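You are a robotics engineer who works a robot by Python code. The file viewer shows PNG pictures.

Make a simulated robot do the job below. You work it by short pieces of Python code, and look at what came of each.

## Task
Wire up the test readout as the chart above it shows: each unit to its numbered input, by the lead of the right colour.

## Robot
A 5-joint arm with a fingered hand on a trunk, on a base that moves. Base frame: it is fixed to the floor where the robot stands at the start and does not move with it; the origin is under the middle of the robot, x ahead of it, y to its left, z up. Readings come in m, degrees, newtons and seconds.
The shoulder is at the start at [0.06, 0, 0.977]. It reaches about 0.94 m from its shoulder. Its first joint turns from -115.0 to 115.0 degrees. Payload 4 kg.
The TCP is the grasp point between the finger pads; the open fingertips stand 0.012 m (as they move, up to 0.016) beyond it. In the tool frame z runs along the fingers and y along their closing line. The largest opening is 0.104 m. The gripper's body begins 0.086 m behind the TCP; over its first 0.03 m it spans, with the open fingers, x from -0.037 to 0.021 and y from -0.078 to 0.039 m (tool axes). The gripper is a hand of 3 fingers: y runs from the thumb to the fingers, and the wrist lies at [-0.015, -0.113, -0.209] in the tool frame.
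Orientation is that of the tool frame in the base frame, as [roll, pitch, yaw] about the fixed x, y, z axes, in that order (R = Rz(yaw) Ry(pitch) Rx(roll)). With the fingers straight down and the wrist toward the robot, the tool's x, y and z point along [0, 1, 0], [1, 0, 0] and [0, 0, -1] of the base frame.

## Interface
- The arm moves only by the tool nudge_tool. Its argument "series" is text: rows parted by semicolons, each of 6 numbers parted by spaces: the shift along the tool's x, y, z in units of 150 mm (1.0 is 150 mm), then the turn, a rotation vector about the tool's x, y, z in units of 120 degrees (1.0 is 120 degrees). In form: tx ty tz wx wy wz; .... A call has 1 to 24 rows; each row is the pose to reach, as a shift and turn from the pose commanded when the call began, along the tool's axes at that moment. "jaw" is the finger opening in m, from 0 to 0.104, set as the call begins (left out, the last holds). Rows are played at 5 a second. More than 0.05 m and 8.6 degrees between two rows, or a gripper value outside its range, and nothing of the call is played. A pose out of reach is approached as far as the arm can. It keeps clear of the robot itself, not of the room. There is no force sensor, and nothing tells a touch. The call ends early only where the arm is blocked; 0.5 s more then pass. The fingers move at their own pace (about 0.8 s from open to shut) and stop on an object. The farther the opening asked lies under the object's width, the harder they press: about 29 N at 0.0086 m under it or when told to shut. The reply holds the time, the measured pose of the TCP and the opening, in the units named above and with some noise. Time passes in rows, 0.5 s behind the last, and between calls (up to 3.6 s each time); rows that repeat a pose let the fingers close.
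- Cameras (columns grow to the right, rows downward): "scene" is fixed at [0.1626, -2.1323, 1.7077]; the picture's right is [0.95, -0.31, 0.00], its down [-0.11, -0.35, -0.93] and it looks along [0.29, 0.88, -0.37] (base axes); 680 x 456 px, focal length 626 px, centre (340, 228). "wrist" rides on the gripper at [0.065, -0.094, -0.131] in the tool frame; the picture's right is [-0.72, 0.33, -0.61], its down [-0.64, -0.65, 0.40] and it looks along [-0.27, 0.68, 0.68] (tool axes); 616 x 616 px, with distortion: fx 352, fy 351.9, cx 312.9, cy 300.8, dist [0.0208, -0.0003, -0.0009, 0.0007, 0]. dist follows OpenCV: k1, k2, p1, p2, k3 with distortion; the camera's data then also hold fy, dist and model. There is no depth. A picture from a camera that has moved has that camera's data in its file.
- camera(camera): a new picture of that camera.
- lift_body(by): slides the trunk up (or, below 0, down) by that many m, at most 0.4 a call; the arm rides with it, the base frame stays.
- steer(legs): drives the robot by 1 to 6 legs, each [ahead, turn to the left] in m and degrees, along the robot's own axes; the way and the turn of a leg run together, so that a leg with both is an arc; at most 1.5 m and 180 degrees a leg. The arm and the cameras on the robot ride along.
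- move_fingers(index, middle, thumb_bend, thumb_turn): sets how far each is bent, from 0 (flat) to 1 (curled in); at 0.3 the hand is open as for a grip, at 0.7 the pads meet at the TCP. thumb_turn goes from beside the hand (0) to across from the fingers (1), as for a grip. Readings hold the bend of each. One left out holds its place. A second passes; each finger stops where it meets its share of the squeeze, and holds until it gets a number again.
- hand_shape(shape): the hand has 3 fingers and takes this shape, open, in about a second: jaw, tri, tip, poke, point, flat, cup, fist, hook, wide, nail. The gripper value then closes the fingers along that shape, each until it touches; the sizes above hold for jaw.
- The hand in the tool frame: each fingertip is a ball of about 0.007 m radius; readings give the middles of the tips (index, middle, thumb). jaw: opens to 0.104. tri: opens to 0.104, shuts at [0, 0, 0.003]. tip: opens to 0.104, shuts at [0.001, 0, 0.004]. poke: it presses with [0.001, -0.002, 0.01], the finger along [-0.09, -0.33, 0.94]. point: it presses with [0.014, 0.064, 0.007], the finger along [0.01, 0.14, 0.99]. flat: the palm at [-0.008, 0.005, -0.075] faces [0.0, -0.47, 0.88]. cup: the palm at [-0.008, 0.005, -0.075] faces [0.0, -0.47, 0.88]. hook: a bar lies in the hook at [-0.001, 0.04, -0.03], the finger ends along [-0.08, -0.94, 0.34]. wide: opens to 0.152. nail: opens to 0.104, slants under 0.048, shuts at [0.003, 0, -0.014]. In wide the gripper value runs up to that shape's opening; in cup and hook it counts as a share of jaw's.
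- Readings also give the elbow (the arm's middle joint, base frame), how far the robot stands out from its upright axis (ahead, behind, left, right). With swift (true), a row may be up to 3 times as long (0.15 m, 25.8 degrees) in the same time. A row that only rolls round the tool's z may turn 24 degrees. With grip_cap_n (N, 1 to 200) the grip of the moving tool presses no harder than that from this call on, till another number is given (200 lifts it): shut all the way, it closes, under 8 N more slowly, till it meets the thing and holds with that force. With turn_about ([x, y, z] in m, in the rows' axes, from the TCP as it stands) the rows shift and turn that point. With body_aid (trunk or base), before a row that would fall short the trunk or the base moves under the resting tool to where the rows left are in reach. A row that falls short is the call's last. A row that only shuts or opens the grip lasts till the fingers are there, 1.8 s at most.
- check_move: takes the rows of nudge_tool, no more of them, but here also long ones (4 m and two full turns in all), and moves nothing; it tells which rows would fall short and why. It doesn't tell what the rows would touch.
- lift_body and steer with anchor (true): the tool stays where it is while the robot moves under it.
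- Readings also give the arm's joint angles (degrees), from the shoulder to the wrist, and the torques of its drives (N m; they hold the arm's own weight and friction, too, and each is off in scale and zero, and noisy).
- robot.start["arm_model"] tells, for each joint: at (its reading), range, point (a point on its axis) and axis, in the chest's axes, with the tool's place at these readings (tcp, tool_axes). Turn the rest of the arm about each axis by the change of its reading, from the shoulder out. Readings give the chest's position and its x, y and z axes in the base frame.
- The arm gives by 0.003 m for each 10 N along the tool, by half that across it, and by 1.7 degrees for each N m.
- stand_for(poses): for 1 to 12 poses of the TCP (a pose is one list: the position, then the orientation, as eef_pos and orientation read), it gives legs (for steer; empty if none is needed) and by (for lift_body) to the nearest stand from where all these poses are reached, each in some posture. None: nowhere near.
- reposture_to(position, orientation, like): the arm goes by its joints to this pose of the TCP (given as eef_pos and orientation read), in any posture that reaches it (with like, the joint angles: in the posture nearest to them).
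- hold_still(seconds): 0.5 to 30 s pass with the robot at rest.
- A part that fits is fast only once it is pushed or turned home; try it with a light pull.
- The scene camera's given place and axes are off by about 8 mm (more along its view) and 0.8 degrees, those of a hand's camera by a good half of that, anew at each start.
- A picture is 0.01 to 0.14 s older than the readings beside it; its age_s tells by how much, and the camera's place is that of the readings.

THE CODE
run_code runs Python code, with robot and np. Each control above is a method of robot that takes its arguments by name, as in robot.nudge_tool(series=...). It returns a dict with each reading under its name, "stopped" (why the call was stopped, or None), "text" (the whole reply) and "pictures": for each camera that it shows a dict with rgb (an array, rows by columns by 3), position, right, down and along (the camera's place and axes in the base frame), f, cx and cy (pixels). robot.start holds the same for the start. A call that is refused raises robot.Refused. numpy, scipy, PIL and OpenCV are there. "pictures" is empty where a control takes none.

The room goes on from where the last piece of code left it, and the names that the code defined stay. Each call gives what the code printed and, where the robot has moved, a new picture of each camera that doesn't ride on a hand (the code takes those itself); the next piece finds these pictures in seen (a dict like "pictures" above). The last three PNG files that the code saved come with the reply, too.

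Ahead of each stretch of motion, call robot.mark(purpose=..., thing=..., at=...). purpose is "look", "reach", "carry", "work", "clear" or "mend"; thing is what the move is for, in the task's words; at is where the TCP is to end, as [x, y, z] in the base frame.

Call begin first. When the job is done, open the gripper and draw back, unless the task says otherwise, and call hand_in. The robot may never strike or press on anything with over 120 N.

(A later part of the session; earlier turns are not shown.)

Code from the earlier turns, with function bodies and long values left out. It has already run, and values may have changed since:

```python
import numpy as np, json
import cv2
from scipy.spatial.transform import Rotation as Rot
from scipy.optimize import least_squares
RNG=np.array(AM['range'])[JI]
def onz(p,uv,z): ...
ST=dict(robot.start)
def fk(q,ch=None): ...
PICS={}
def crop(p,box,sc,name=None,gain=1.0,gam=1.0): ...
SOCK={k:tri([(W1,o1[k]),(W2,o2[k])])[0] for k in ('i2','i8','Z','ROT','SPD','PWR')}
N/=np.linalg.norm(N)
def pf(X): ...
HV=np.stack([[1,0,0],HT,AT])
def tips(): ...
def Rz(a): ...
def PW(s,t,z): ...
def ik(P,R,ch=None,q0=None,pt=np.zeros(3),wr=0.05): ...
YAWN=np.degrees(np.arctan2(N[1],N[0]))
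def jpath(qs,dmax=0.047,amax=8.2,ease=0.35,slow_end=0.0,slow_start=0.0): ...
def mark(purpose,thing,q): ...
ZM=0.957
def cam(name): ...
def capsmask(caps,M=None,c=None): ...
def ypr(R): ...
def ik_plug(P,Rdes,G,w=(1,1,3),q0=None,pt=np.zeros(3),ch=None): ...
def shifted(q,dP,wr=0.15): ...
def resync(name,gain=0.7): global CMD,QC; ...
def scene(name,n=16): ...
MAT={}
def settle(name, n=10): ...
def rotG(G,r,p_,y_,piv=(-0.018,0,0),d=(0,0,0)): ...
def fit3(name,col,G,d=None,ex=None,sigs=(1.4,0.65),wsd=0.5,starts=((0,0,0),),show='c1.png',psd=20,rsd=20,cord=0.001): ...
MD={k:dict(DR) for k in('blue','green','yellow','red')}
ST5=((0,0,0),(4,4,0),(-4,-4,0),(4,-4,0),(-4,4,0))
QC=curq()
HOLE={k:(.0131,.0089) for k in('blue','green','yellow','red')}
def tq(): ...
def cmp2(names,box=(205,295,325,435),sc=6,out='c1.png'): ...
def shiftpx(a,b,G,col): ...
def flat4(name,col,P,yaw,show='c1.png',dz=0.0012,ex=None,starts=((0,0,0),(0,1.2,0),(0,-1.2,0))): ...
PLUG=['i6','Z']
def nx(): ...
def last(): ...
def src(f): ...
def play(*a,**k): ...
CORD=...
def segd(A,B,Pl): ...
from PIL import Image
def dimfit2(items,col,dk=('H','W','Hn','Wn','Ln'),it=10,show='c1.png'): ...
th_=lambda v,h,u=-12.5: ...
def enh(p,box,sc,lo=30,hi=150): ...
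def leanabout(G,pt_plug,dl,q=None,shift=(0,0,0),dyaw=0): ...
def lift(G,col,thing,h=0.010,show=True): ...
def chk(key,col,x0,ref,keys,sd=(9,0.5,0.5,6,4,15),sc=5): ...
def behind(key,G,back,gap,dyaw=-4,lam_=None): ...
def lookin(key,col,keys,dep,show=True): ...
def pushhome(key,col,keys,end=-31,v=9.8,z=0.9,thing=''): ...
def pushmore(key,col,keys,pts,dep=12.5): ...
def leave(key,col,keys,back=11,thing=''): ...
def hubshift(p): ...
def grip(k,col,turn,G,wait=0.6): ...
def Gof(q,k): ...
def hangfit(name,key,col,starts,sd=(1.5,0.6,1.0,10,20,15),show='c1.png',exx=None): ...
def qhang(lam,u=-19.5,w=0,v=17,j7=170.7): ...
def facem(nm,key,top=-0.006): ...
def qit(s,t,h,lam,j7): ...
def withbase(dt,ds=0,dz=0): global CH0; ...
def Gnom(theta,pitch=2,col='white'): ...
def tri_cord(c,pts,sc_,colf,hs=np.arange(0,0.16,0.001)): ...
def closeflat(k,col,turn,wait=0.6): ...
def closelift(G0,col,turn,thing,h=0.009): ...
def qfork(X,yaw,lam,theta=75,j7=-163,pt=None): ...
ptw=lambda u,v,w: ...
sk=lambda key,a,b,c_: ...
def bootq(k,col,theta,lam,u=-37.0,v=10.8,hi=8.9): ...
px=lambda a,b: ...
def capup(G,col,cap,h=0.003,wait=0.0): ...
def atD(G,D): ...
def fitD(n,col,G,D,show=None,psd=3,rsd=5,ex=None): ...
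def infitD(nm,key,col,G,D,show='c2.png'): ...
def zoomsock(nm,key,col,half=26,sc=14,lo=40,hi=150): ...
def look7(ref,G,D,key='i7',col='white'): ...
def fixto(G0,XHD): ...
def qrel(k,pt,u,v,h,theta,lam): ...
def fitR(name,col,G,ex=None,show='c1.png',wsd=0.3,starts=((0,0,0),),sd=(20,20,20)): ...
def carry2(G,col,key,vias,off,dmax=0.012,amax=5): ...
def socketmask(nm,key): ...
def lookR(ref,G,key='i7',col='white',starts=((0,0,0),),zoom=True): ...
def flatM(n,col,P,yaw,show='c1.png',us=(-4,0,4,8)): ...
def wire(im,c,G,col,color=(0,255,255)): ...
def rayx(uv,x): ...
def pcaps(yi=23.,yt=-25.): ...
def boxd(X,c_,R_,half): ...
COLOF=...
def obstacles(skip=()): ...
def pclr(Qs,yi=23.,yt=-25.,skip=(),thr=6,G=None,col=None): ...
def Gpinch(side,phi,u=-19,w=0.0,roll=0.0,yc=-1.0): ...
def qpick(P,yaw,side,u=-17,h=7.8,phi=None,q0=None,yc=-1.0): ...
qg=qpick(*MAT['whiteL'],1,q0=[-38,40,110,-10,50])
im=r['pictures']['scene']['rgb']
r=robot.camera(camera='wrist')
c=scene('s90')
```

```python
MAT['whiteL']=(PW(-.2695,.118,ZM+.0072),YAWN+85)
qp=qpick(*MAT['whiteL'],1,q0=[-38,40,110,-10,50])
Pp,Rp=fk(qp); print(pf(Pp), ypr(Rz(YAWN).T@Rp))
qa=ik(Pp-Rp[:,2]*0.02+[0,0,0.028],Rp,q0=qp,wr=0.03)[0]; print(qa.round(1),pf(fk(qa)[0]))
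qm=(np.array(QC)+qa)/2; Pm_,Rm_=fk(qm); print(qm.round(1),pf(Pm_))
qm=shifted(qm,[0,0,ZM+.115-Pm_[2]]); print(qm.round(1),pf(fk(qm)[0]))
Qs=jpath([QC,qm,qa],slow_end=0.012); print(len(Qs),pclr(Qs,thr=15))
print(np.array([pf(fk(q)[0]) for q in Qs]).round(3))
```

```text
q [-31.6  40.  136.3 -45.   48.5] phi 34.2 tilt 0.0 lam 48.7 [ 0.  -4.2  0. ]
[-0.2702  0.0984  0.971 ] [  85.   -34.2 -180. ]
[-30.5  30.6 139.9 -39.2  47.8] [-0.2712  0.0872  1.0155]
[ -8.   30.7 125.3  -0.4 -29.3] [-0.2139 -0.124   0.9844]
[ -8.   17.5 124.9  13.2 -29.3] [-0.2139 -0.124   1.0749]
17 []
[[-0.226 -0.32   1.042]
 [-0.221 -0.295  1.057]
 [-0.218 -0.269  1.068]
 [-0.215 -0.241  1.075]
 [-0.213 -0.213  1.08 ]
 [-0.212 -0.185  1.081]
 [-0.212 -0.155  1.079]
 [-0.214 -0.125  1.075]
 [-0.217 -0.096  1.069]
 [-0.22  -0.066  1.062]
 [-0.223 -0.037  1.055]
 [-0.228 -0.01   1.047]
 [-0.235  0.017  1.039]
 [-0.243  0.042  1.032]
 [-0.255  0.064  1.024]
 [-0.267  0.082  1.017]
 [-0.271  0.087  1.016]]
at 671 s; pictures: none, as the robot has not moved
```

```python
mark('reach','white lead, left plug',qp)
play(Qs,jaw=0.020)
n=nx(); settle(n); print(n,(tips()*1000).round(1),ST['bend'],ST['finger_gap'])
def pmask(n=None,grow=1.0):
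    tp_=tips() if n is None else np.array(PICS[n]['st']['fingertips']); caps=[(A,B,r*grow,r*grow) for nm,A,B,r in pcaps(tp_[0,1]*1000,tp_[2,1]*1000) if nm[:2] in('id','th','mi')]
    return capsmask(caps)
im=PICS[n]['rgb'].copy(); M=pmask(n); cs,_=cv2.findContours(M,cv2.RETR_LIST,cv2.CHAIN_APPROX_NONE)
im2=np.array(Image.fromarray(im).resize((1232,1232),Image.LANCZOS)); cv2.drawContours(im2,[c_*2 for c_ in cs],-1,(0,255,255),1); Image.fromarray(im2).save('c2.png')
```

```text
t 674.6 rows 17 stopped None | err mm [-0.5 -1.3 -2.3] deg [-0.47  0.07  0.21] | q [-30.4  30.9 139.8 -39.   47.3] gap 0.0207
settled after 2
w348 [[ -0.3  15.7   4.2]
 [ -8.5  -4.  -48.2]
 [  0.2 -18.1   2.1]] [0.63, 0.93, 0.62, 1.0] 0.0207
at 675 s; pictures: scene, c2.png
```

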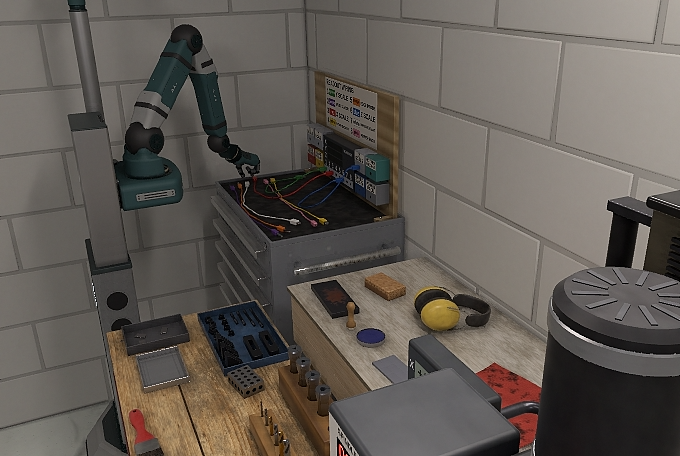

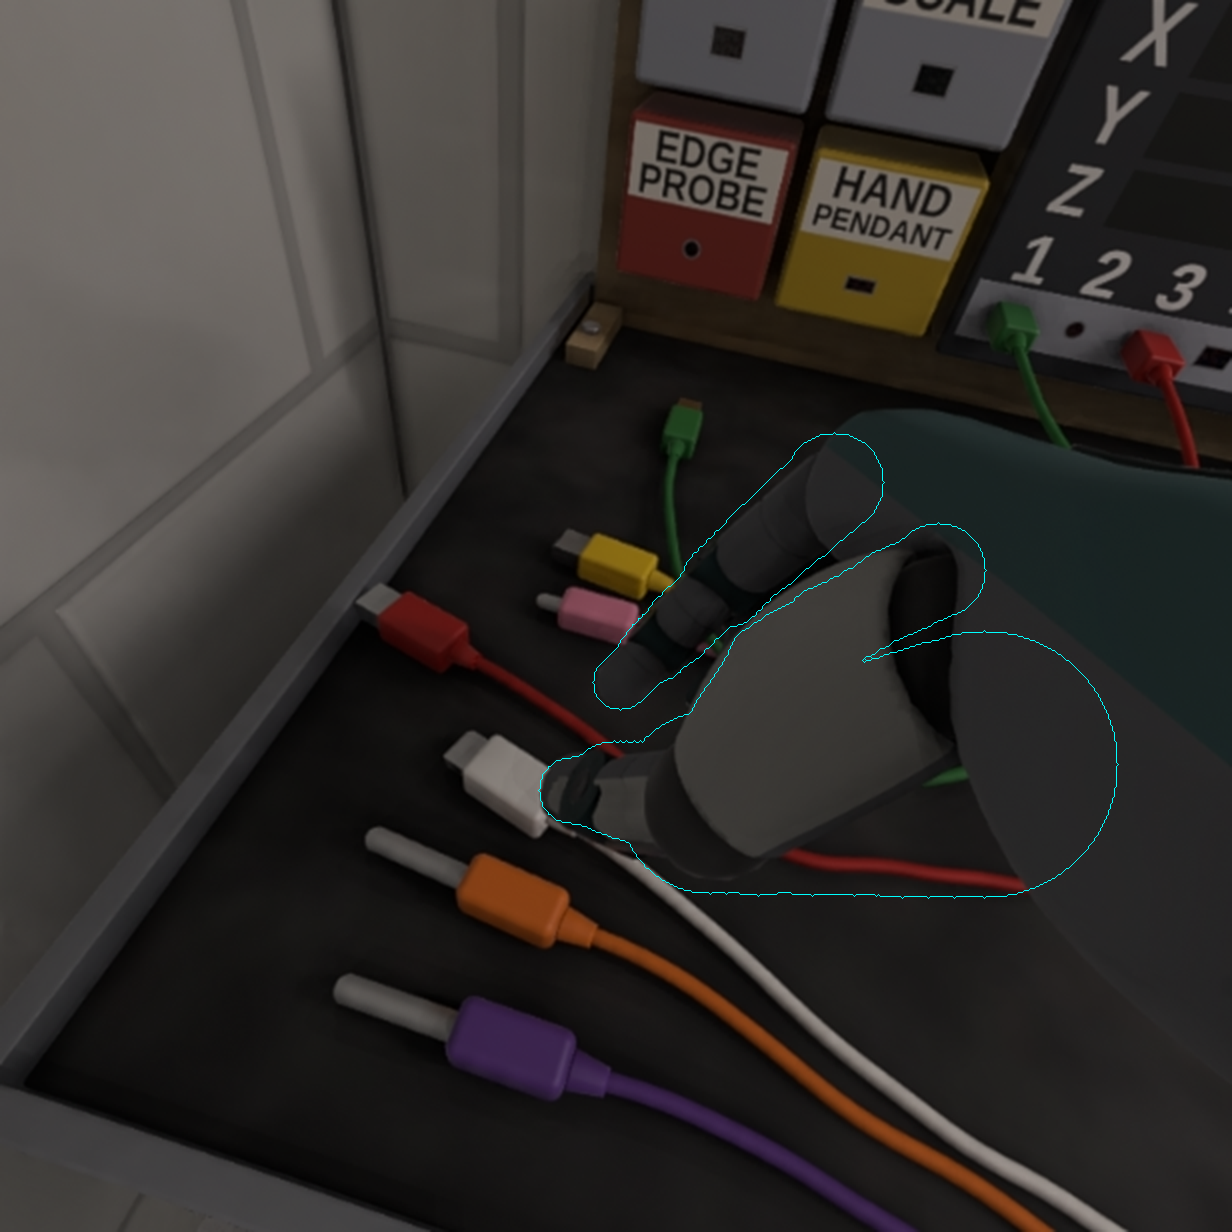

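```python
n=last(); ex=pmask(n,1.1); c=cam(n)
def guess(n,front,rear,z=None):
    c=cam(n); z=ZM+.0072 if z is None else z; A=onz(c,np.array(front)/2,z); B=onz(c,np.array(rear)/2,z); d=A-B; return A,np.degrees(np.arctan2(d[1],d[0]))
ims=[]
for k,col,fr,re in (('whiteL','white',(482,765),(555,815)),('orangeL','orange',(470,878),(560,920)),('purpleL','purple',(462,1025),(568,1068)),('redL','red',(395,610),(460,650)),('yellowL','yellow',(588,552),(650,578))):
    P_,y_=guess(n,fr,re); print(k,pf(P_).round(4),round(y_-YAWN,1))
    G_,m_=flat4(n,col,P_,y_,ex=ex,show='c1.png'); MAT[k]=m_; ims.append(Image.open('c1.png').copy())
W=sum(i.width for i in ims[:3]); o=Image.new('RGB',(W,max(i.height for i in ims))); x=0
for i in ims[:3]: o.paste(i,(x,0)); x+=i.width
o.save('c1.png'); print(o.size)
```

```text
whiteL [-0.2669  0.1227  0.9671] 71.3
flat [-0.2652  0.1244] yaw 71.7 moved [ 2.2 -1. ] 0.4 rms 11.6
theta 169.9 nose down 34.2 left side down -29.5 front XHD [  7.1 -33.7  49.2] index [-32.8 -20.6  42.3] thumb [-41.   12.2  44.1]
orangeL [-0.2995  0.1128  0.9671] 82.4
flat [-0.2999  0.1139] yaw 83.1 moved [1.1 0.5] 0.6 rms 8.6
theta 159.7 nose down 27.0 left side down -36.4 front XHD [ -4.2 -55.7  22.7] index [-21.6 -46.9  42. ] thumb [-23.2 -13.2  43.9]
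purpleL [-0.3317  0.1011  0.9671] 86.7
flat [-0.3324  0.1026] yaw 88.4 moved [1.4 0.8] 1.7 rms 8.3
theta 155.3 nose down 23.4 left side down -39.3 front XHD [-16.1 -75.9  -2.5] index [-13.6 -76.9  42. ] thumb [-12.1 -43.1  43.9]
redL [-0.2185  0.1749  0.9671] 71.8
flat [-0.2198  0.1753] yaw 73.4 moved [0.  1.3] 1.6 rms 12.3
theta 168.3 nose down 33.2 left side down -30.6 front XHD [ 53.  -19.6  97.6] index [-95.1   9.3  42.2] thumb [-102.4   42.4   44. ]
yellowL [-0.1639  0.1194  0.9671] 78.4
flat [-0.1648  0.1204] yaw 80.9 moved [0.7 1. ] 2.5 rms 14.8
theta 161.6 nose down 28.4 left side down -35.1 front XHD [ 11.5  44.5 112.2] index [-47.6  84.6  42.2] thumb [-50.5 118.3  44. ]
(5820, 450)
at 675 s; pictures: none, as the robot has not moved
```

```python
ims[0].save('c1.png')
qp=qpick(*MAT['whiteL'],1,q0=qp)
for phi in (35,45,55): q_=qpick(*MAT['whiteL'],1,phi=phi,q0=qp)
print(pclr([qp],17.5,-20,thr=10))
```

```text
q [-32.   59.1 135.9 -85.9  74.9] phi 65.8 tilt 0.0 lam 70.9 [  0.  -35.8   0. ]
q [-32.   36.  132.  -24.5  67.1] phi 36.3 tilt 17.4 lam 36.5 [17.4 -0.   0. ]
q [-32.   40.7 136.3 -44.1  70.5] phi 45.7 tilt 12.4 lam 47.1 [12.4 -0.   0. ]
q [-32.   48.3 137.9 -64.3  73.3] phi 55.2 tilt 7.1 lam 58.1 [ 7.1 -0.   0. ]
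[(-8.2, 'th1', 'orangeL', 0), (-8.1, 'th2', 'orangeL', 0), (-0.4, 'mid3', 'mat', 0), (-0.2, 'th1', 'mat', 0), (0.6, 'idx1', 'mat', 0), (0.6, 'mid2', 'mat', 0), (2.5, 'th1', 'whiteL', 0), (2.6, 'idx1', 'whiteL', 0), (2.7, 'th3', 'purpleL', 0), (4.0, 'mid1', 'mat', 0), (4.2, 'idx2', 'whiteL', 0), (5.0, 'flange', 'rimF', 0), (5.4, 'mid2', 'orangeL', 0), (5.6, 'th2', 'mat', 0), (6.0, 'th2', 'whiteL', 0), (6.4, 'mid1', 'orangeL', 0), (6.7, 'th3', 'orangeL', 0), (7.9, 'th2', 'purpleL', 0), (9.0, 'idx2', 'mat', 0)]
at 675 s; pictures: c1.png
```

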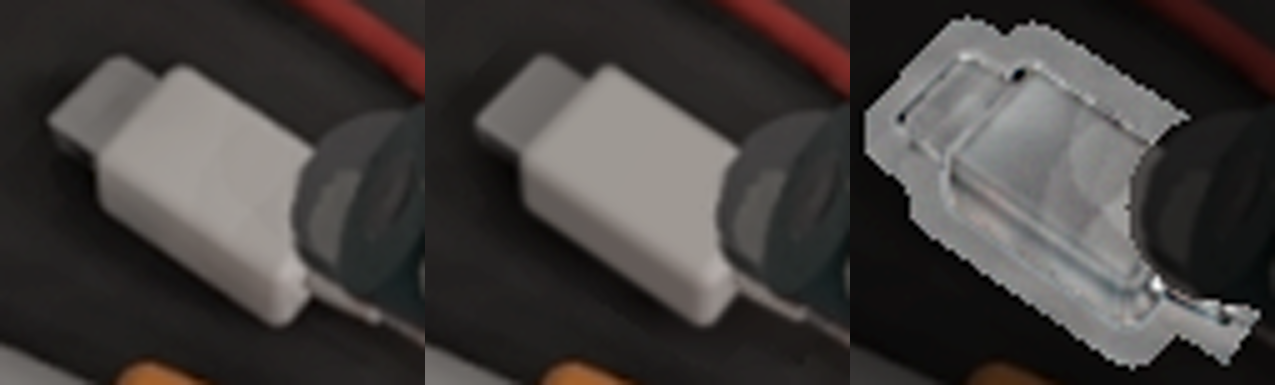

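```python
def qpick2(P,yaw,tau=11,u=-13.5,hi=7.9,v=0,q0=None,half=16.5,phi=None):
    "thumb on the plug's left; closing line tilted by tau (thumb high); index tip's middle at height hi when it is `half` from the pinch's middle"
    q=np.array(QC if q0 is None else q0,float); pt=np.array([0,-1.0,3.4])/1000; Ry_=Rz(yaw)
    X=np.array([P[0],P[1],ZM])+Ry_@[u/1000,v/1000,0]
    def f(q):
        Pq,Rq=fk(q); y=Ry_.T@Rq[:,1]; z=Ry_.T@Rq[:,2]; C=Pq+Rq@pt; t_=np.degrees(np.arcsin(-y[2]))
        ph=np.degrees(np.arcsin(z[0]))
        return np.r_[(C-X)[:2]*1e4,((C+Rq[:,1]*half/1000)[2]-ZM-hi/1000)*1e4,np.degrees(np.arcsin(y[0]))*3,(t_-tau) if phi is None else (ph-phi)]
    s_=least_squares(f,np.clip(q,RNG[:,0]+.6,RNG[:,1]-.6),bounds=(RNG[:,0]+.5,RNG[:,1]-.5)); q=s_.x; Rq=fk(q)[1]
    print('q',q.round(1),'phi %.1f tau %.1f lam %.1f'%(np.degrees(np.arcsin((Ry_.T@Rq[:,2])[0])),np.degrees(np.arcsin(-Rq[2,1])),180-q[1]-q[2]-q[3]),s_.fun.round(1)); return q
P_,y_=MAT['whiteL']
for dy in (0,4,8):
  for v in (-1,-2):
    q_=qpick2(P_,y_+dy,11,v=v,q0=qp,half=17); print(dy,v,pclr([q_],17.5,-20,thr=4))
```

```text
q [-32.2  42.9 136.5 -50.   71.9] phi 48.4 tau 11.0 lam 50.5 [-0.  0.  0. -0.  0.]
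0 -1 [(-1.3, 'th1', 'orangeL', 0), (0.1, 'idx1', 'mat', 0), (1.3, 'th1', 'whiteL', 0), (3.2, 'idx1', 'whiteL', 0)]
q [-32.1  42.8 136.3 -49.4  71.7] phi 48.1 tau 11.0 lam 50.3 [ 0.  0.  0. -0. -0.]
0 -2 [(-0.4, 'th1', 'orangeL', 0), (0.1, 'idx1', 'mat', 0), (0.3, 'th1', 'whiteL', 0)]
q [-32.2  38.6 133.8 -35.8  63.2] phi 38.6 tau 11.0 lam 43.3 [-0.  0.  0. -0. -0.]
4 -1 [(-0.5, 'th1', 'orangeL', 0), (-0.0, 'idx1', 'mat', 0), (0.4, 'th1', 'whiteL', 0)]
q [-32.1  38.6 133.6 -35.5  63.1] phi 38.5 tau 11.0 lam 43.2 [ 0. -0. -0.  0.  0.]
4 -2 [(-0.6, 'th1', 'whiteL', 0), (-0.0, 'idx1', 'mat', 0), (0.5, 'th1', 'orangeL', 0)]
q [-32.2  36.8 131.2 -26.8  56.3] phi 32.1 tau 11.0 lam 38.8 [ 0.  0.  0.  0. -0.]
8 -1 [(-0.7, 'th1', 'whiteL', 0), (-0.1, 'idx1', 'mat', 0), (0.3, 'th1', 'orangeL', 0)]
q [-32.1  36.8 131.  -26.6  56.2] phi 32.0 tau 11.0 lam 38.8 [ 0. -0.  0. -0. -0.]
8 -2 [(-1.7, 'th1', 'whiteL', 0), (-0.1, 'idx1', 'mat', 0), (1.3, 'th1', 'orangeL', 0)]
at 675 s; pictures: none, as the robot has not moved
```

```python
resync(last())
qp=qpick2(P_,y_+2,11,v=-1.5,q0=qp,half=17)
qa=shifted(qp,[0,0,0.014]); Qs=jpath([QC,qa],dmax=0.02,slow_end=0.006); print(len(Qs),pclr(Qs,17.5,-20,thr=6))
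mark('reach','white lead, left plug',qp); play(Qs,jaw=0.0235)
n=nx(); settle(n); print(n,(tips()*1000).round(1),ST['bend'],ST['finger_gap'])
G_,m_=flat4(n,'white',P_,y_,ex=pmask(n,1.05))
crop(PICS[n],(190,290,390,490),5,'c2.png',gain=1.5)
```

```text
q [-32.1  40.3 135.1 -41.7  67.1] phi 42.8 tau 11.0 lam 46.4 [ 0.  0.  0. -0. -0.]
4 []
t 675.9 rows 4 stopped None | err mm [ 1.4  0.4 -2. ] deg [-0.02 -0.21  0.07] | q [-32.1  37.8 135.8 -40.1  66.9] gap 0.0238
settled after 4
w349 [[ -0.2  17.3   3.9]
 [ -8.5  -4.  -48.2]
 [ -0.4 -19.8   2.6]] [0.61, 0.93, 0.61, 1.0] 0.0238
flat [-0.2659  0.1243] yaw 71.2 moved [-0.4  0.6] -0.6 rms 16.6
theta 153.5 nose down 34.3 left side down -27.2 front XHD [ -1.6 -15.3  17.9] index [-11.3 -21.9  11.6] thumb [-14.   14.4  19.3]
at 676 s; pictures: scene, c1.png, c2.png
```

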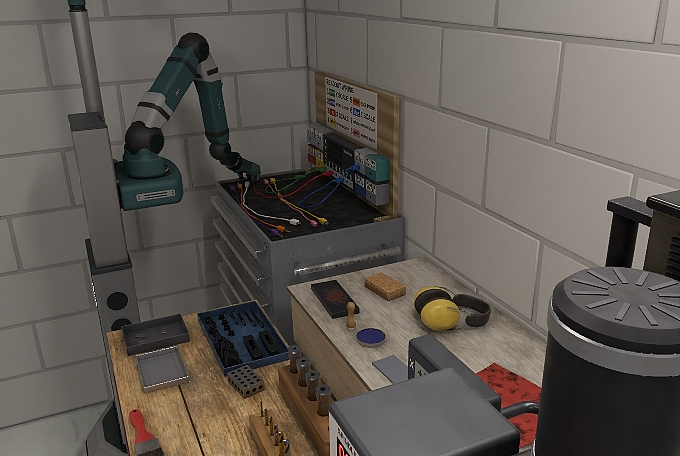

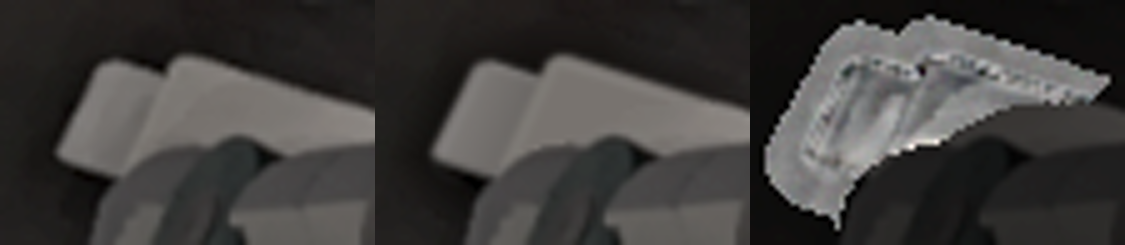

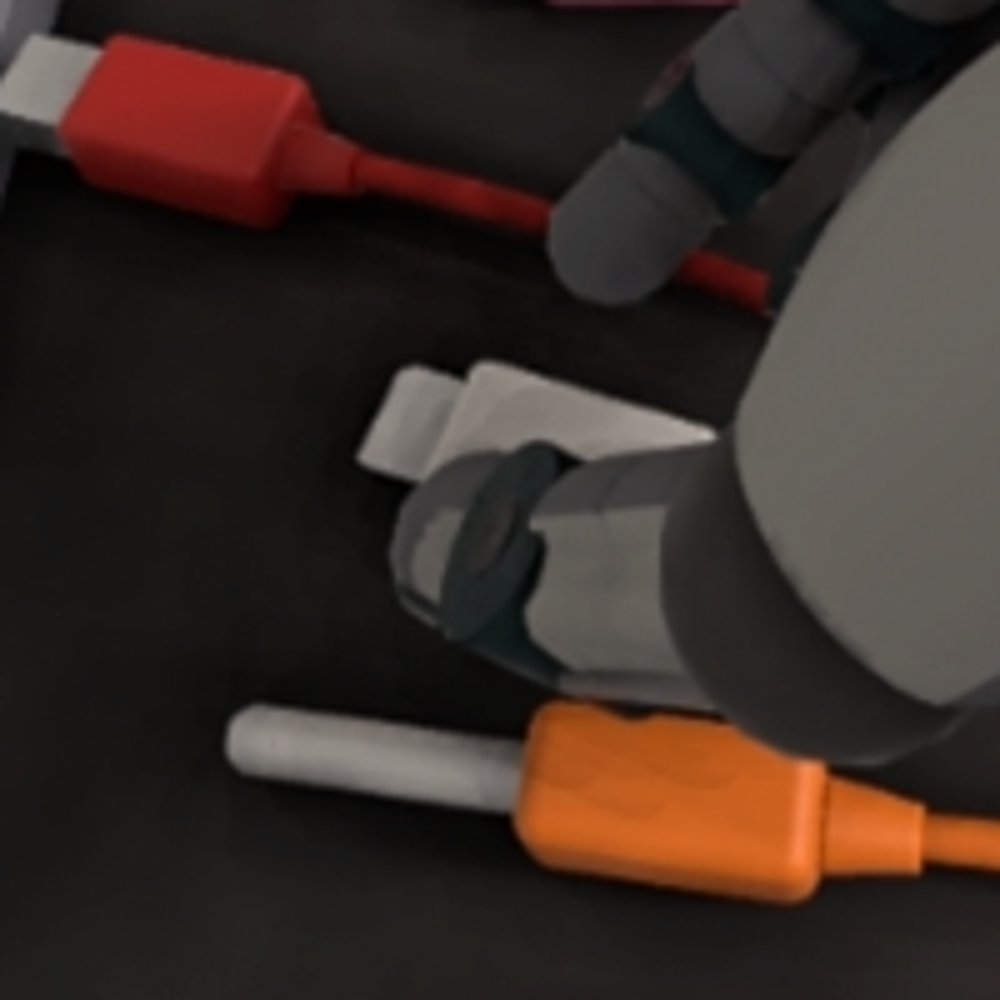

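```python
MAT['whiteL']=m_; P_,y_=m_
dP=Rz(y_)@np.array([-0.8,1.0,0])/1000
q1=shifted(QC,dP+[0,0,-0.005]); q2=shifted(QC,dP+[0,0,-0.0095]); q3=shifted(QC,dP+[0,0,-0.0111])
t0=tq(); play([q1,q2,q3]); print(t0,tq())
n=nx(); settle(n); print(n,(tips()*1000).round(1))
G_,m2=flat4(n,'white',P_,y_,ex=pmask(n,1.05))
crop(PICS[n],(190,290,390,490),5,'c2.png',gain=1.5)
```

```text
t 676.8 rows 3 stopped None | err mm [ 0.4  0.7 -1.2] deg [-0.03 -0.16  0.07] | q [-32.2  39.9 135.3 -41.6  67. ] gap 0.0238
[  1.22 -17.07  -2.83  -1.02  -0.15] [  1.02 -16.54  -3.02  -1.12  -0.19]
settled after 3
w350 [[ -0.2  17.3   3.9]
 [ -8.5  -4.  -48.2]
 [ -0.4 -19.8   2.6]]
flat [-0.2664  0.1245] yaw 71.7 moved [0.  0.6] 0.6 rms 14.1
theta 152.9 nose down 34.0 left side down -27.4 front XHD [  5.4 -11.5  12. ] index [-11.9 -20.4   1.8] thumb [-14.3  15.8   9.5]
at 677 s; pictures: scene, c1.png, c2.png
```

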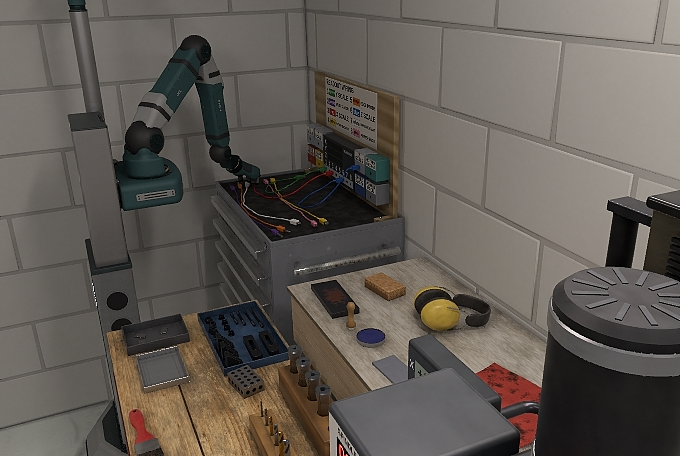

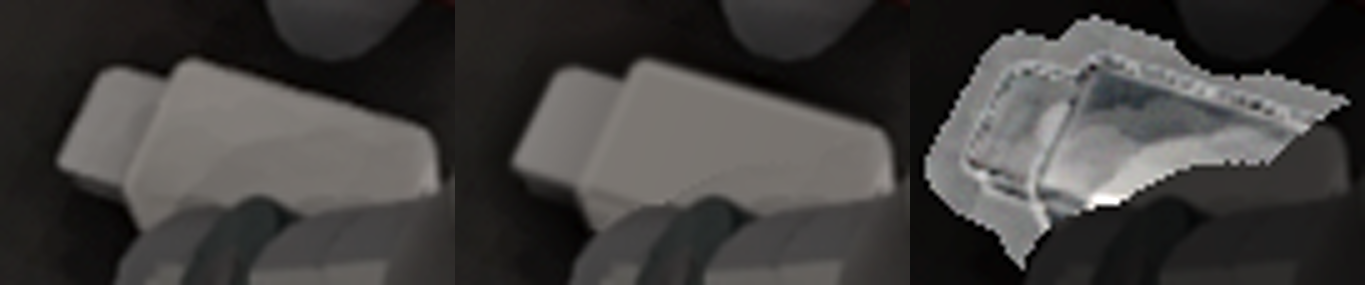

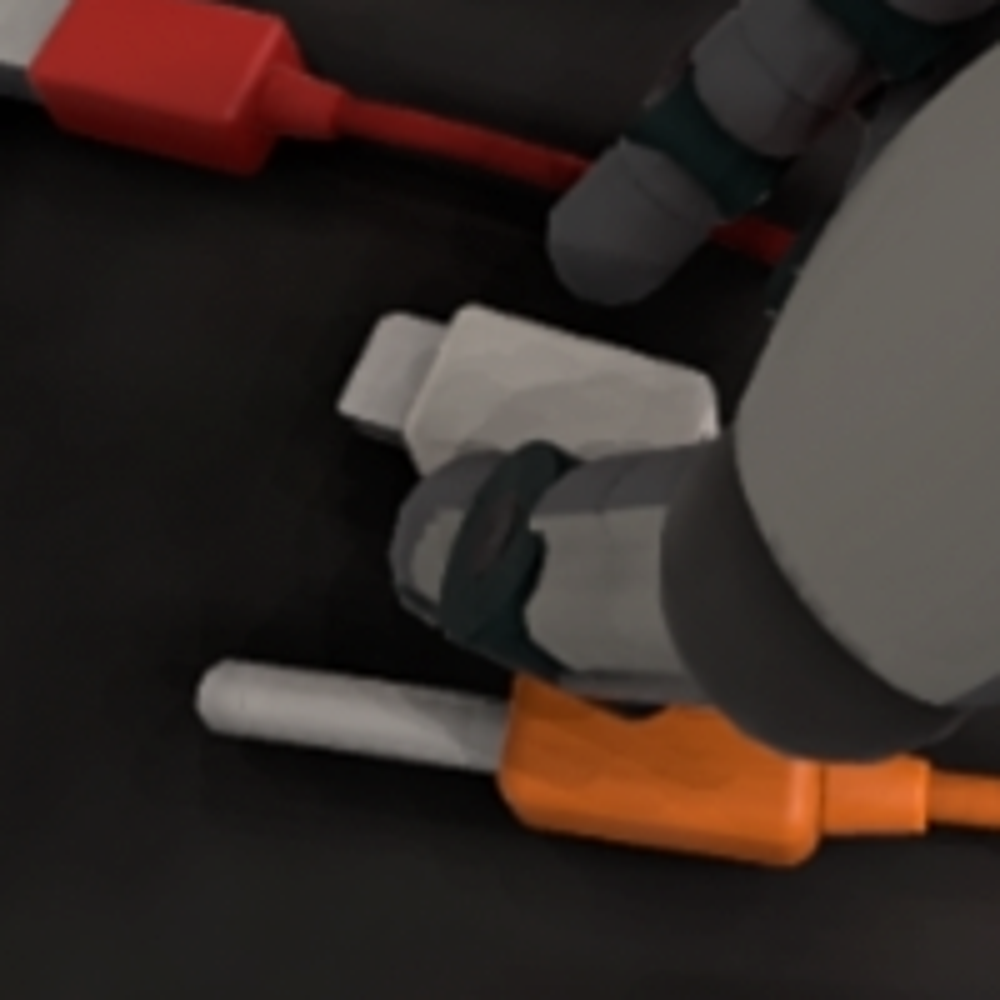

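```python
MAT['whiteL']=m2; P_,y_=m2
q4=shifted(QC,[0,0,-0.0015]); play([q4],jaw=0.0,cap=6,hold=2); print(tq())
n=nx(); settle(n); print(n,(tips()*1000).round(1),ST['bend'],ST['finger_gap'])
G_,m3=flat4(n,'white',P_,y_,ex=pmask(n,1.05))
crop(PICS[n],(190,290,390,490),5,'c2.png',gain=1.5)
```

```text
t 677.9 rows 3 stopped None | err mm [ 1.  -0.4 -0.2] deg [ 0.03 -0.24  0.02] | q [-32.1  40.  135.3 -41.9  67. ] gap 0.0165
[  0.91 -16.14  -2.9   -1.08  -0.17]
w351 [[  1.6  13.5   3.1]
 [ -8.9  -2.9 -49.1]
 [  0.6 -13.9   1.2]] [0.65, 0.94, 0.64, 1.0] 0.0165
flat [-0.2622  0.1229] yaw 70.8 moved [-0.2 -4.5] -1.0 rms 15.1
theta 153.8 nose down 34.6 left side down -26.9 front XHD [ 6.9 -8.  13.5] index [-11.7 -13.3   3.3] thumb [-15.1  13.4   9.2]
at 678 s; pictures: scene, c1.png, c2.png
```

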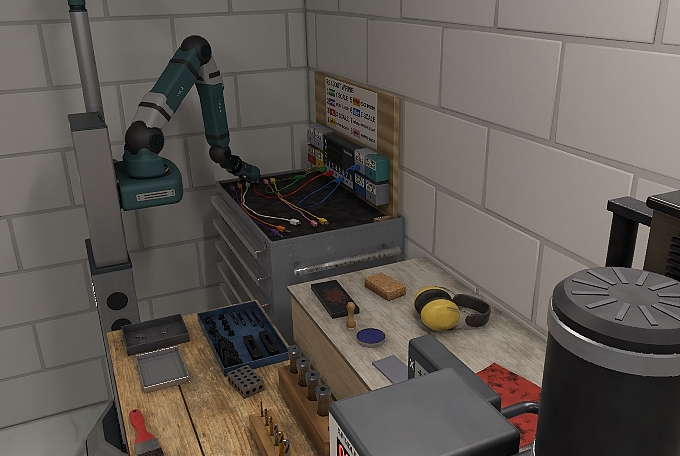

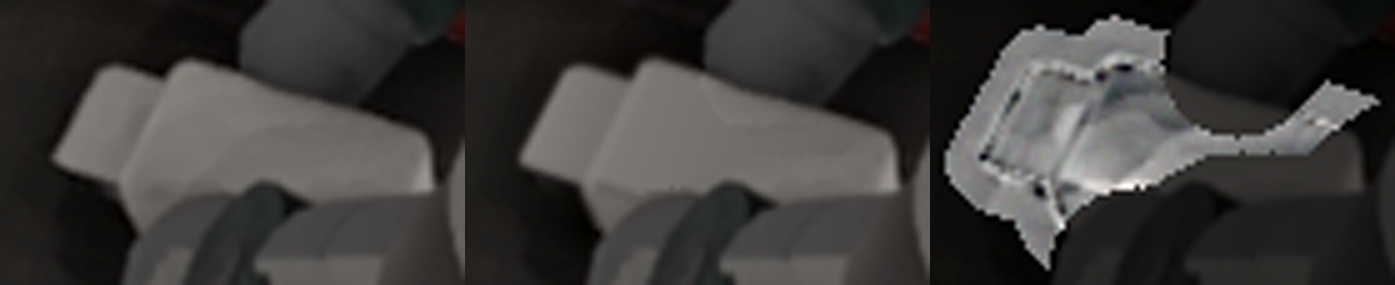

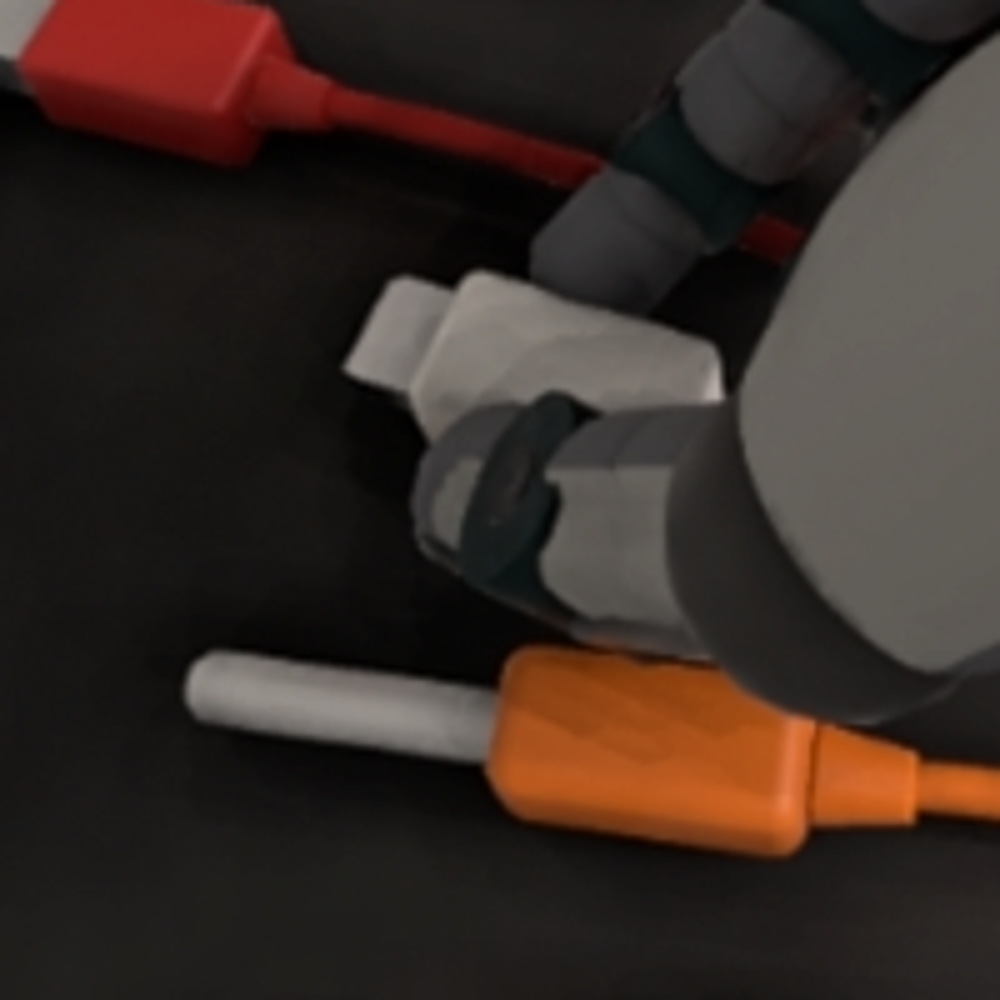

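```python
G0=G_; mark('carry','white lead, left plug',shifted(QC,[0,0,0.012]))
play([shifted(QC,[0,0,0.004]),shifted(QC,[0,0,0.012])]); print(tq())
n=nx(); settle(n); print(n,(tips()*1000).round(1),ST['bend'],ST['finger_gap'])
def tmaskP(n,grow=1.0,idx=True):
    tp_=np.array(PICS[n]['st']['fingertips']); caps=[(A,B,r*grow,r*grow) for nm,A,B,r in pcaps(tp_[0,1]*1000,tp_[2,1]*1000) if nm[:2] in('th',)]
    return capsmask(caps)
G1=fit3(n,'white',G0,ex=tmaskP(n),wsd=2,starts=ST5)
def pinfo(G,n=None):
    R=G[1].T; y=R[:,1]; z=R[:,2]; tp_=tips() if n is None else np.array(PICS[n]['st']['fingertips'])
    print('tau %.1f  phi %.1f skew %.1f'%(np.degrees(np.arctan2(-y[2],-y[1])),np.degrees(np.arcsin(z[0])),np.degrees(np.arcsin(y[0]))),'index',(R@(tp_[0]-G[0])*1000).round(1),'thumb',(R@(tp_[2]-G[0])*1000).round(1))
pinfo(G0); pinfo(G1)
crop(PICS[n],(190,290,390,490),5,'c2.png',gain=1.5)
```

```text
t 678.7 rows 2 stopped None | err mm [ 0.4  0.4 -1.5] deg [-0.03 -0.16  0.02] | q [-32.1  37.9 136.  -40.3  67. ] gap 0.01
[  0.94 -15.93  -3.13  -1.1   -0.18]
settled after 4
w352 [[  0.2  13.1   4.3]
 [ -9.1  -3.4 -52.5]
 [ -0.1 -14.8   2.5]] [0.64, 0.97, 0.66, 1.0] 0.01
fit3 [ 0.7  0.  -2.   2.7 -1.5  1.6] sd [0.2 0.2 0.5 0.8 0.6 0.3] rms 14.21 [(np.float64(14.21), [4.7, -2.3, 2.1]), (np.float64(14.21), [3.5, -1.5, 1.7]), (np.float64(14.21), [3.2, -1.8, 1.8]), (np.float64(14.22), [3.9, -1.9, 2.0])]
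theta 153.2 nose down 32.5 left side down -30.0 front XHD [ 6.3 -9.2 14.7] index [-12.9 -12.5   4. ] thumb [-14.9  14.9   9.1]
tau 10.9  phi 42.2 skew 2.9 index [-12.  -12.5   1.6] thumb [-14.8  14.5   7.9]
tau 8.2  phi 41.1 skew 1.1 index [-12.9 -12.5   4. ] thumb [-14.9  14.9   9.1]
at 679 s; pictures: scene, c1.png, c2.png
```

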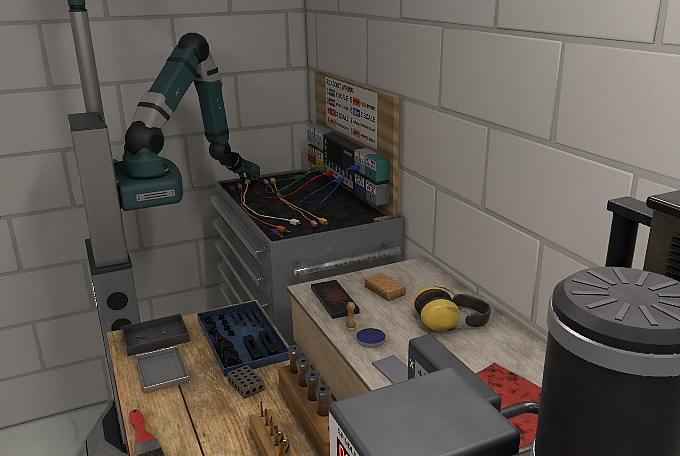

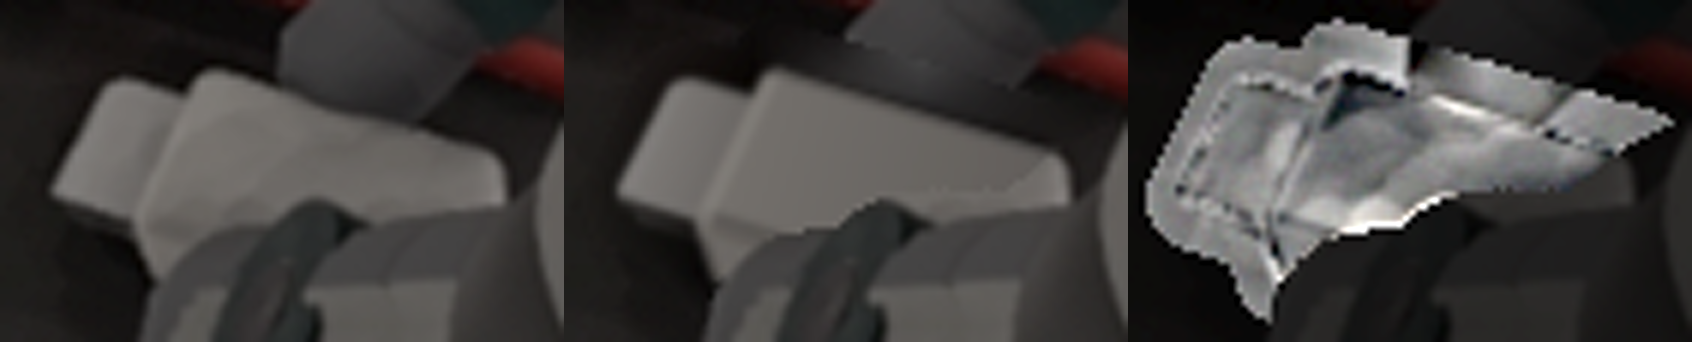

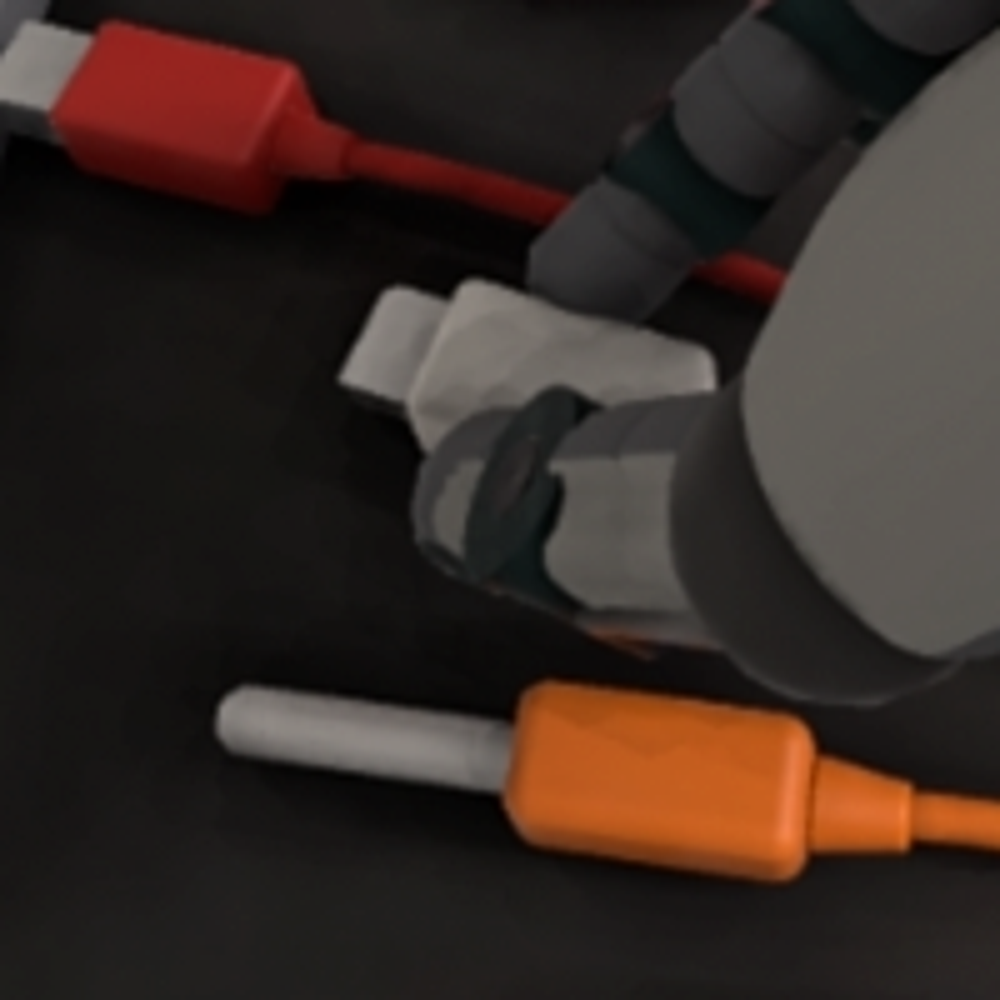

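```python
n0=last(); n=nx(); settle(n)
G2=fit3(n,'white',G1,ex=tmaskP(n),wsd=2,starts=ST5[:1],show=None); pinfo(G2)
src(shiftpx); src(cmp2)
a=np.array(crop(PICS[n0],(240,320,350,400),6,gain=1.5)); b=np.array(crop(PICS[n],(240,320,350,400),6,gain=1.5)); z=np.array(crop(PICS['w351'],(240,320,350,400),6,gain=1.5))
Image.fromarray(np.vstack([np.hstack([z,a]),np.hstack([b,np.clip(128+2*(b.astype(int)-a),0,255).astype(np.uint8)])])).save('c2.png')
print(PICS[n0]['st']['time_s'],PICS[n]['st']['time_s'])
```

```text
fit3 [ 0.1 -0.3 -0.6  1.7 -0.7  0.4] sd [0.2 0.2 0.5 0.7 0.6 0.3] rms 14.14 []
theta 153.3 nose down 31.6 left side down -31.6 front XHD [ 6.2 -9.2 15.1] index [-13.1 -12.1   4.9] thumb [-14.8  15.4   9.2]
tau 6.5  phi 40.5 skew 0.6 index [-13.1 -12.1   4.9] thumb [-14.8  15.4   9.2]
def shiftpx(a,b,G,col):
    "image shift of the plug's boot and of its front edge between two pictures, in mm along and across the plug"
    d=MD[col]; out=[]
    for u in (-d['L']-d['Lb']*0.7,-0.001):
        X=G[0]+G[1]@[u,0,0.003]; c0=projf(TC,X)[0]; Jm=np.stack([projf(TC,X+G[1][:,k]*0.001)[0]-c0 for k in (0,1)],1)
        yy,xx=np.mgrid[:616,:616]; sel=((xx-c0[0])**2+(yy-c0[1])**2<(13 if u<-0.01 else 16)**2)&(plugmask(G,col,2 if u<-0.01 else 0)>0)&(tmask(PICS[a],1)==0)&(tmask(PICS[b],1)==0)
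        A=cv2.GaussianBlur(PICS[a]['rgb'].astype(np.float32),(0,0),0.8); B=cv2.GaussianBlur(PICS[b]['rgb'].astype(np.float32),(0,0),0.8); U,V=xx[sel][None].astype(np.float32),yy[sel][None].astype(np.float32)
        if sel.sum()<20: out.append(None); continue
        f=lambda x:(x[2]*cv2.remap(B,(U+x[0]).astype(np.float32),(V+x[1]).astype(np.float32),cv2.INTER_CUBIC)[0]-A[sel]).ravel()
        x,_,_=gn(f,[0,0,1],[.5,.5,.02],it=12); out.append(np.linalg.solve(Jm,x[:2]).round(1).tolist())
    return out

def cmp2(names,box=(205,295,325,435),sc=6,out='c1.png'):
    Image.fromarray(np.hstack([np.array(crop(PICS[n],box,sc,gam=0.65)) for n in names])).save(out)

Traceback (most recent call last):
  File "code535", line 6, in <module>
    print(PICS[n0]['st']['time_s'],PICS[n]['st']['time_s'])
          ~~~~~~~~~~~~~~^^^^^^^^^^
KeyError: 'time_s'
at 679 s; pictures: c2.png
```

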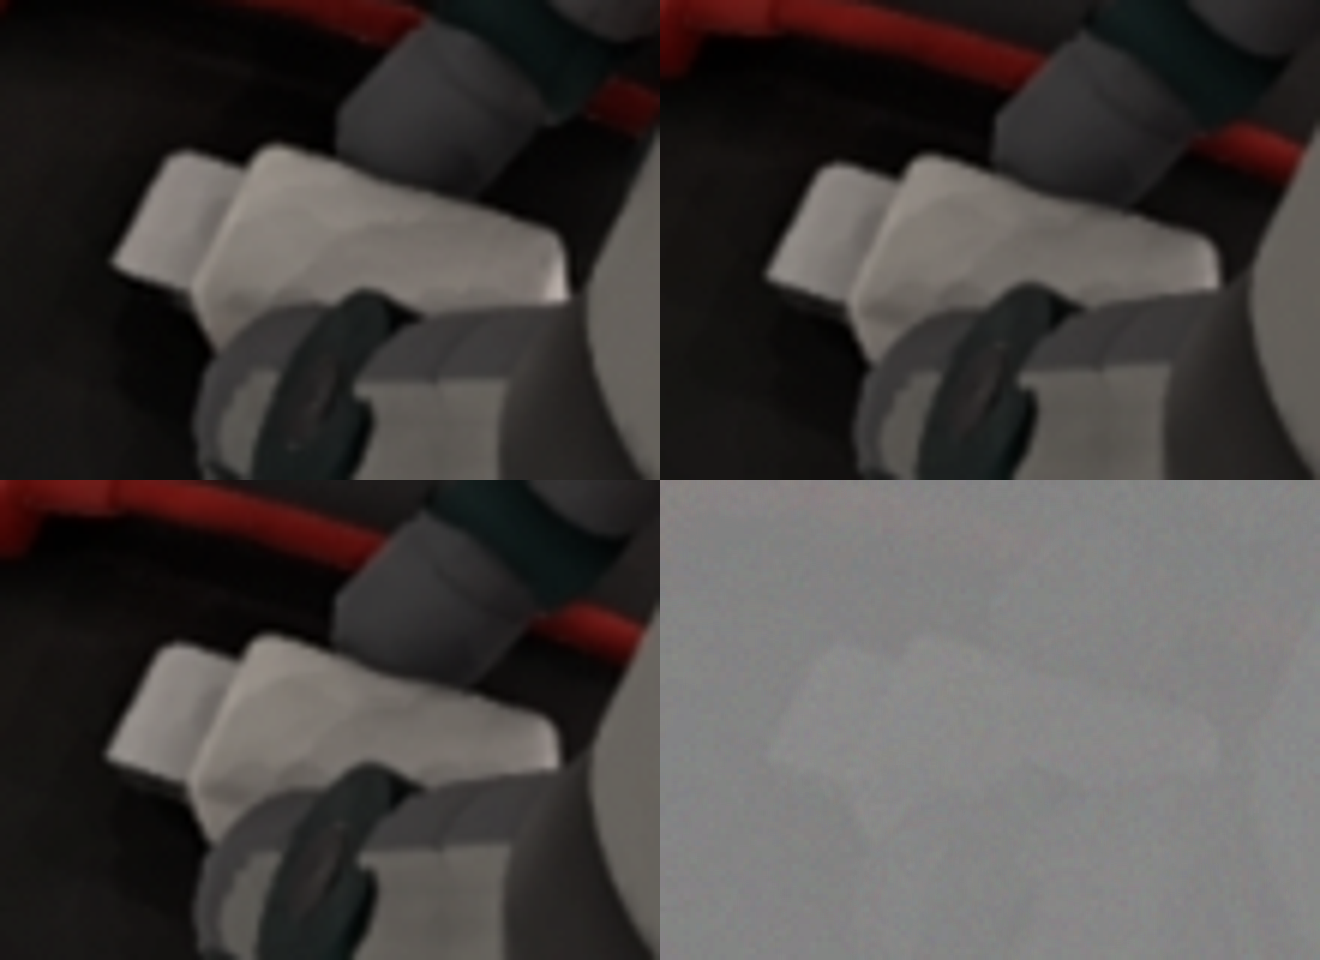

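```python
Gw=rotG(G0,2.0,-1,1,d=(0.5,0,-0.8)); pinfo(Gw)
PC=np.array([0,-0.7,3.4])/1000   # pinch centre in the tool
def qpinch(s,t,z,yaw,phi,q0,side=1):
    "pinch centre at (s,t,z); closing line square to the direction yaw; fingers at phi"
    X=PW(s,t,z); Ry_=Rz(YAWN+yaw)
    def f(q):
        Pq,Rq=fk(q); M=Ry_.T@Rq; return np.r_[(Pq+Rq@PC-X)*1e4,np.degrees(np.arcsin(M[0,1]))*3,np.degrees(np.arctan2(M[0,2],M[0,0]*side))-phi]
    s_=least_squares(f,np.clip(np.array(q0,float),RNG[:,0]+.6,RNG[:,1]-.6),bounds=(RNG[:,0]+.5,RNG[:,1]-.5)); q=s_.x; M=Ry_.T@fk(q)[1]
    print('q',q.round(1),'tau %.1f lam %.1f'%(np.degrees(np.arctan2(-M[2,1],-M[1,1]*side)),180-q[1]-q[2]-q[3]),s_.fun.round(1) if np.abs(s_.fun).max()>.1 else ''); return q
t6=pf(SOCK['i6'])[1]
qv1=qpinch(-.245,.085,ZM+.06,62,42,QC); qv2=qpinch(-.15,-.08,ZM+.11,25,42,qv1); qv3=qpinch(-.04,t6-.003,1.0299+.035,0,42,qv2)
Qs=jpath([QC,qv1,qv2,qv3],dmax=0.03,slow_start=0.008,slow_end=0.008,amax=6); print(len(Qs),pclr(Qs,13.3,-14.5,skip=('whiteL',),thr=10,G=Gw,col='white'))
qped=qpinch(-.024,t6-.003,1.0299+.0121+.002,0,42,qv3); print(pclr([qped],15.5,-16.5,skip=('whiteL',),thr=10))
q7=qpinch(-.014,pf(SOCK['i7'])[1],1.0299+.002,0,42,qv3); print(pclr([q7],15.5,-16.5,skip=('whiteL',),thr=10))
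```

```text
tau 8.9  phi 41.4 skew 1.8 index [-12.6 -12.5   2.7] thumb [-14.9  14.8   8.2]
q [-28.2  29.3 134.9 -24.1  77.5] tau 20.6 lam 39.9 
q [ -7.4  22.5 129.3  -5.8  97.7] tau 33.9 lam 34.1 
q [  3.7  34.  109.2   4.4 114.2] tau 43.1 lam 32.4 
17 []
q [  3.6  38.4 105.5   3.7 114.3] tau 43.2 lam 32.4 
[(-0.8, 'idx1', 'in i6', 0)]
q [  6.2  41.2 102.7   3.6 111.3] tau 41.6 lam 32.5 
[(4.5, 'th1', 'in i6', 0), (5.8, 'th1', 'panel', 0), (6.0, 'idx1', 'panel', 0)]
at 679 s; pictures: none, as the robot has not moved
```

```python
qv3=qpinch(-.030,t6-.004,1.0299+.028,2.6,41,qv2)
Qs=jpath([QC,qv1,qv2,qv3],dmax=0.03,slow_start=0.008,slow_end=0.008,amax=6); print(len(Qs),pclr(Qs,13.3,-14.5,skip=('whiteL',),thr=10,G=Gw,col='white'))
mark('carry','white lead, left plug to input 7',qv3); play(Qs); print(tq())
n=nx(); settle(n); print(n,(tips()*1000).round(1),ST['bend'],ST['finger_gap'])
Image.fromarray(PICS[n]['rgb']).resize((1232,1232),Image.LANCZOS).save('c2.png')
cmp2(['w353',n],box=(230,300,370,420),sc=5)
```

```text
q [  3.9  36.1 106.2   5.9 110.1] tau 41.0 lam 31.8 
17 [(6.7, 'idx1', 'in i6', 16), (7.8, 'nose', 'panel', 16), (8.6, 'plug', 'in i6', 16)]
t 682.5 rows 17 stopped None | err mm [-0.3 -0.2  0.7] deg [-0.13 -0.15  0.13] | q [  4.   36.  106.3   5.8 109.8] gap 0.012
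[  1.33 -19.06  -6.76  -0.97  -0.24]
settled after 3
w354 [[  0.2  13.1   4.3]
 [ -7.6  -2.5 -56.1]
 [ -0.1 -14.8   2.5]] [0.64, 0.99, 0.65, 1.0] 0.012
at 683 s; pictures: scene, c2.png, c1.png
```

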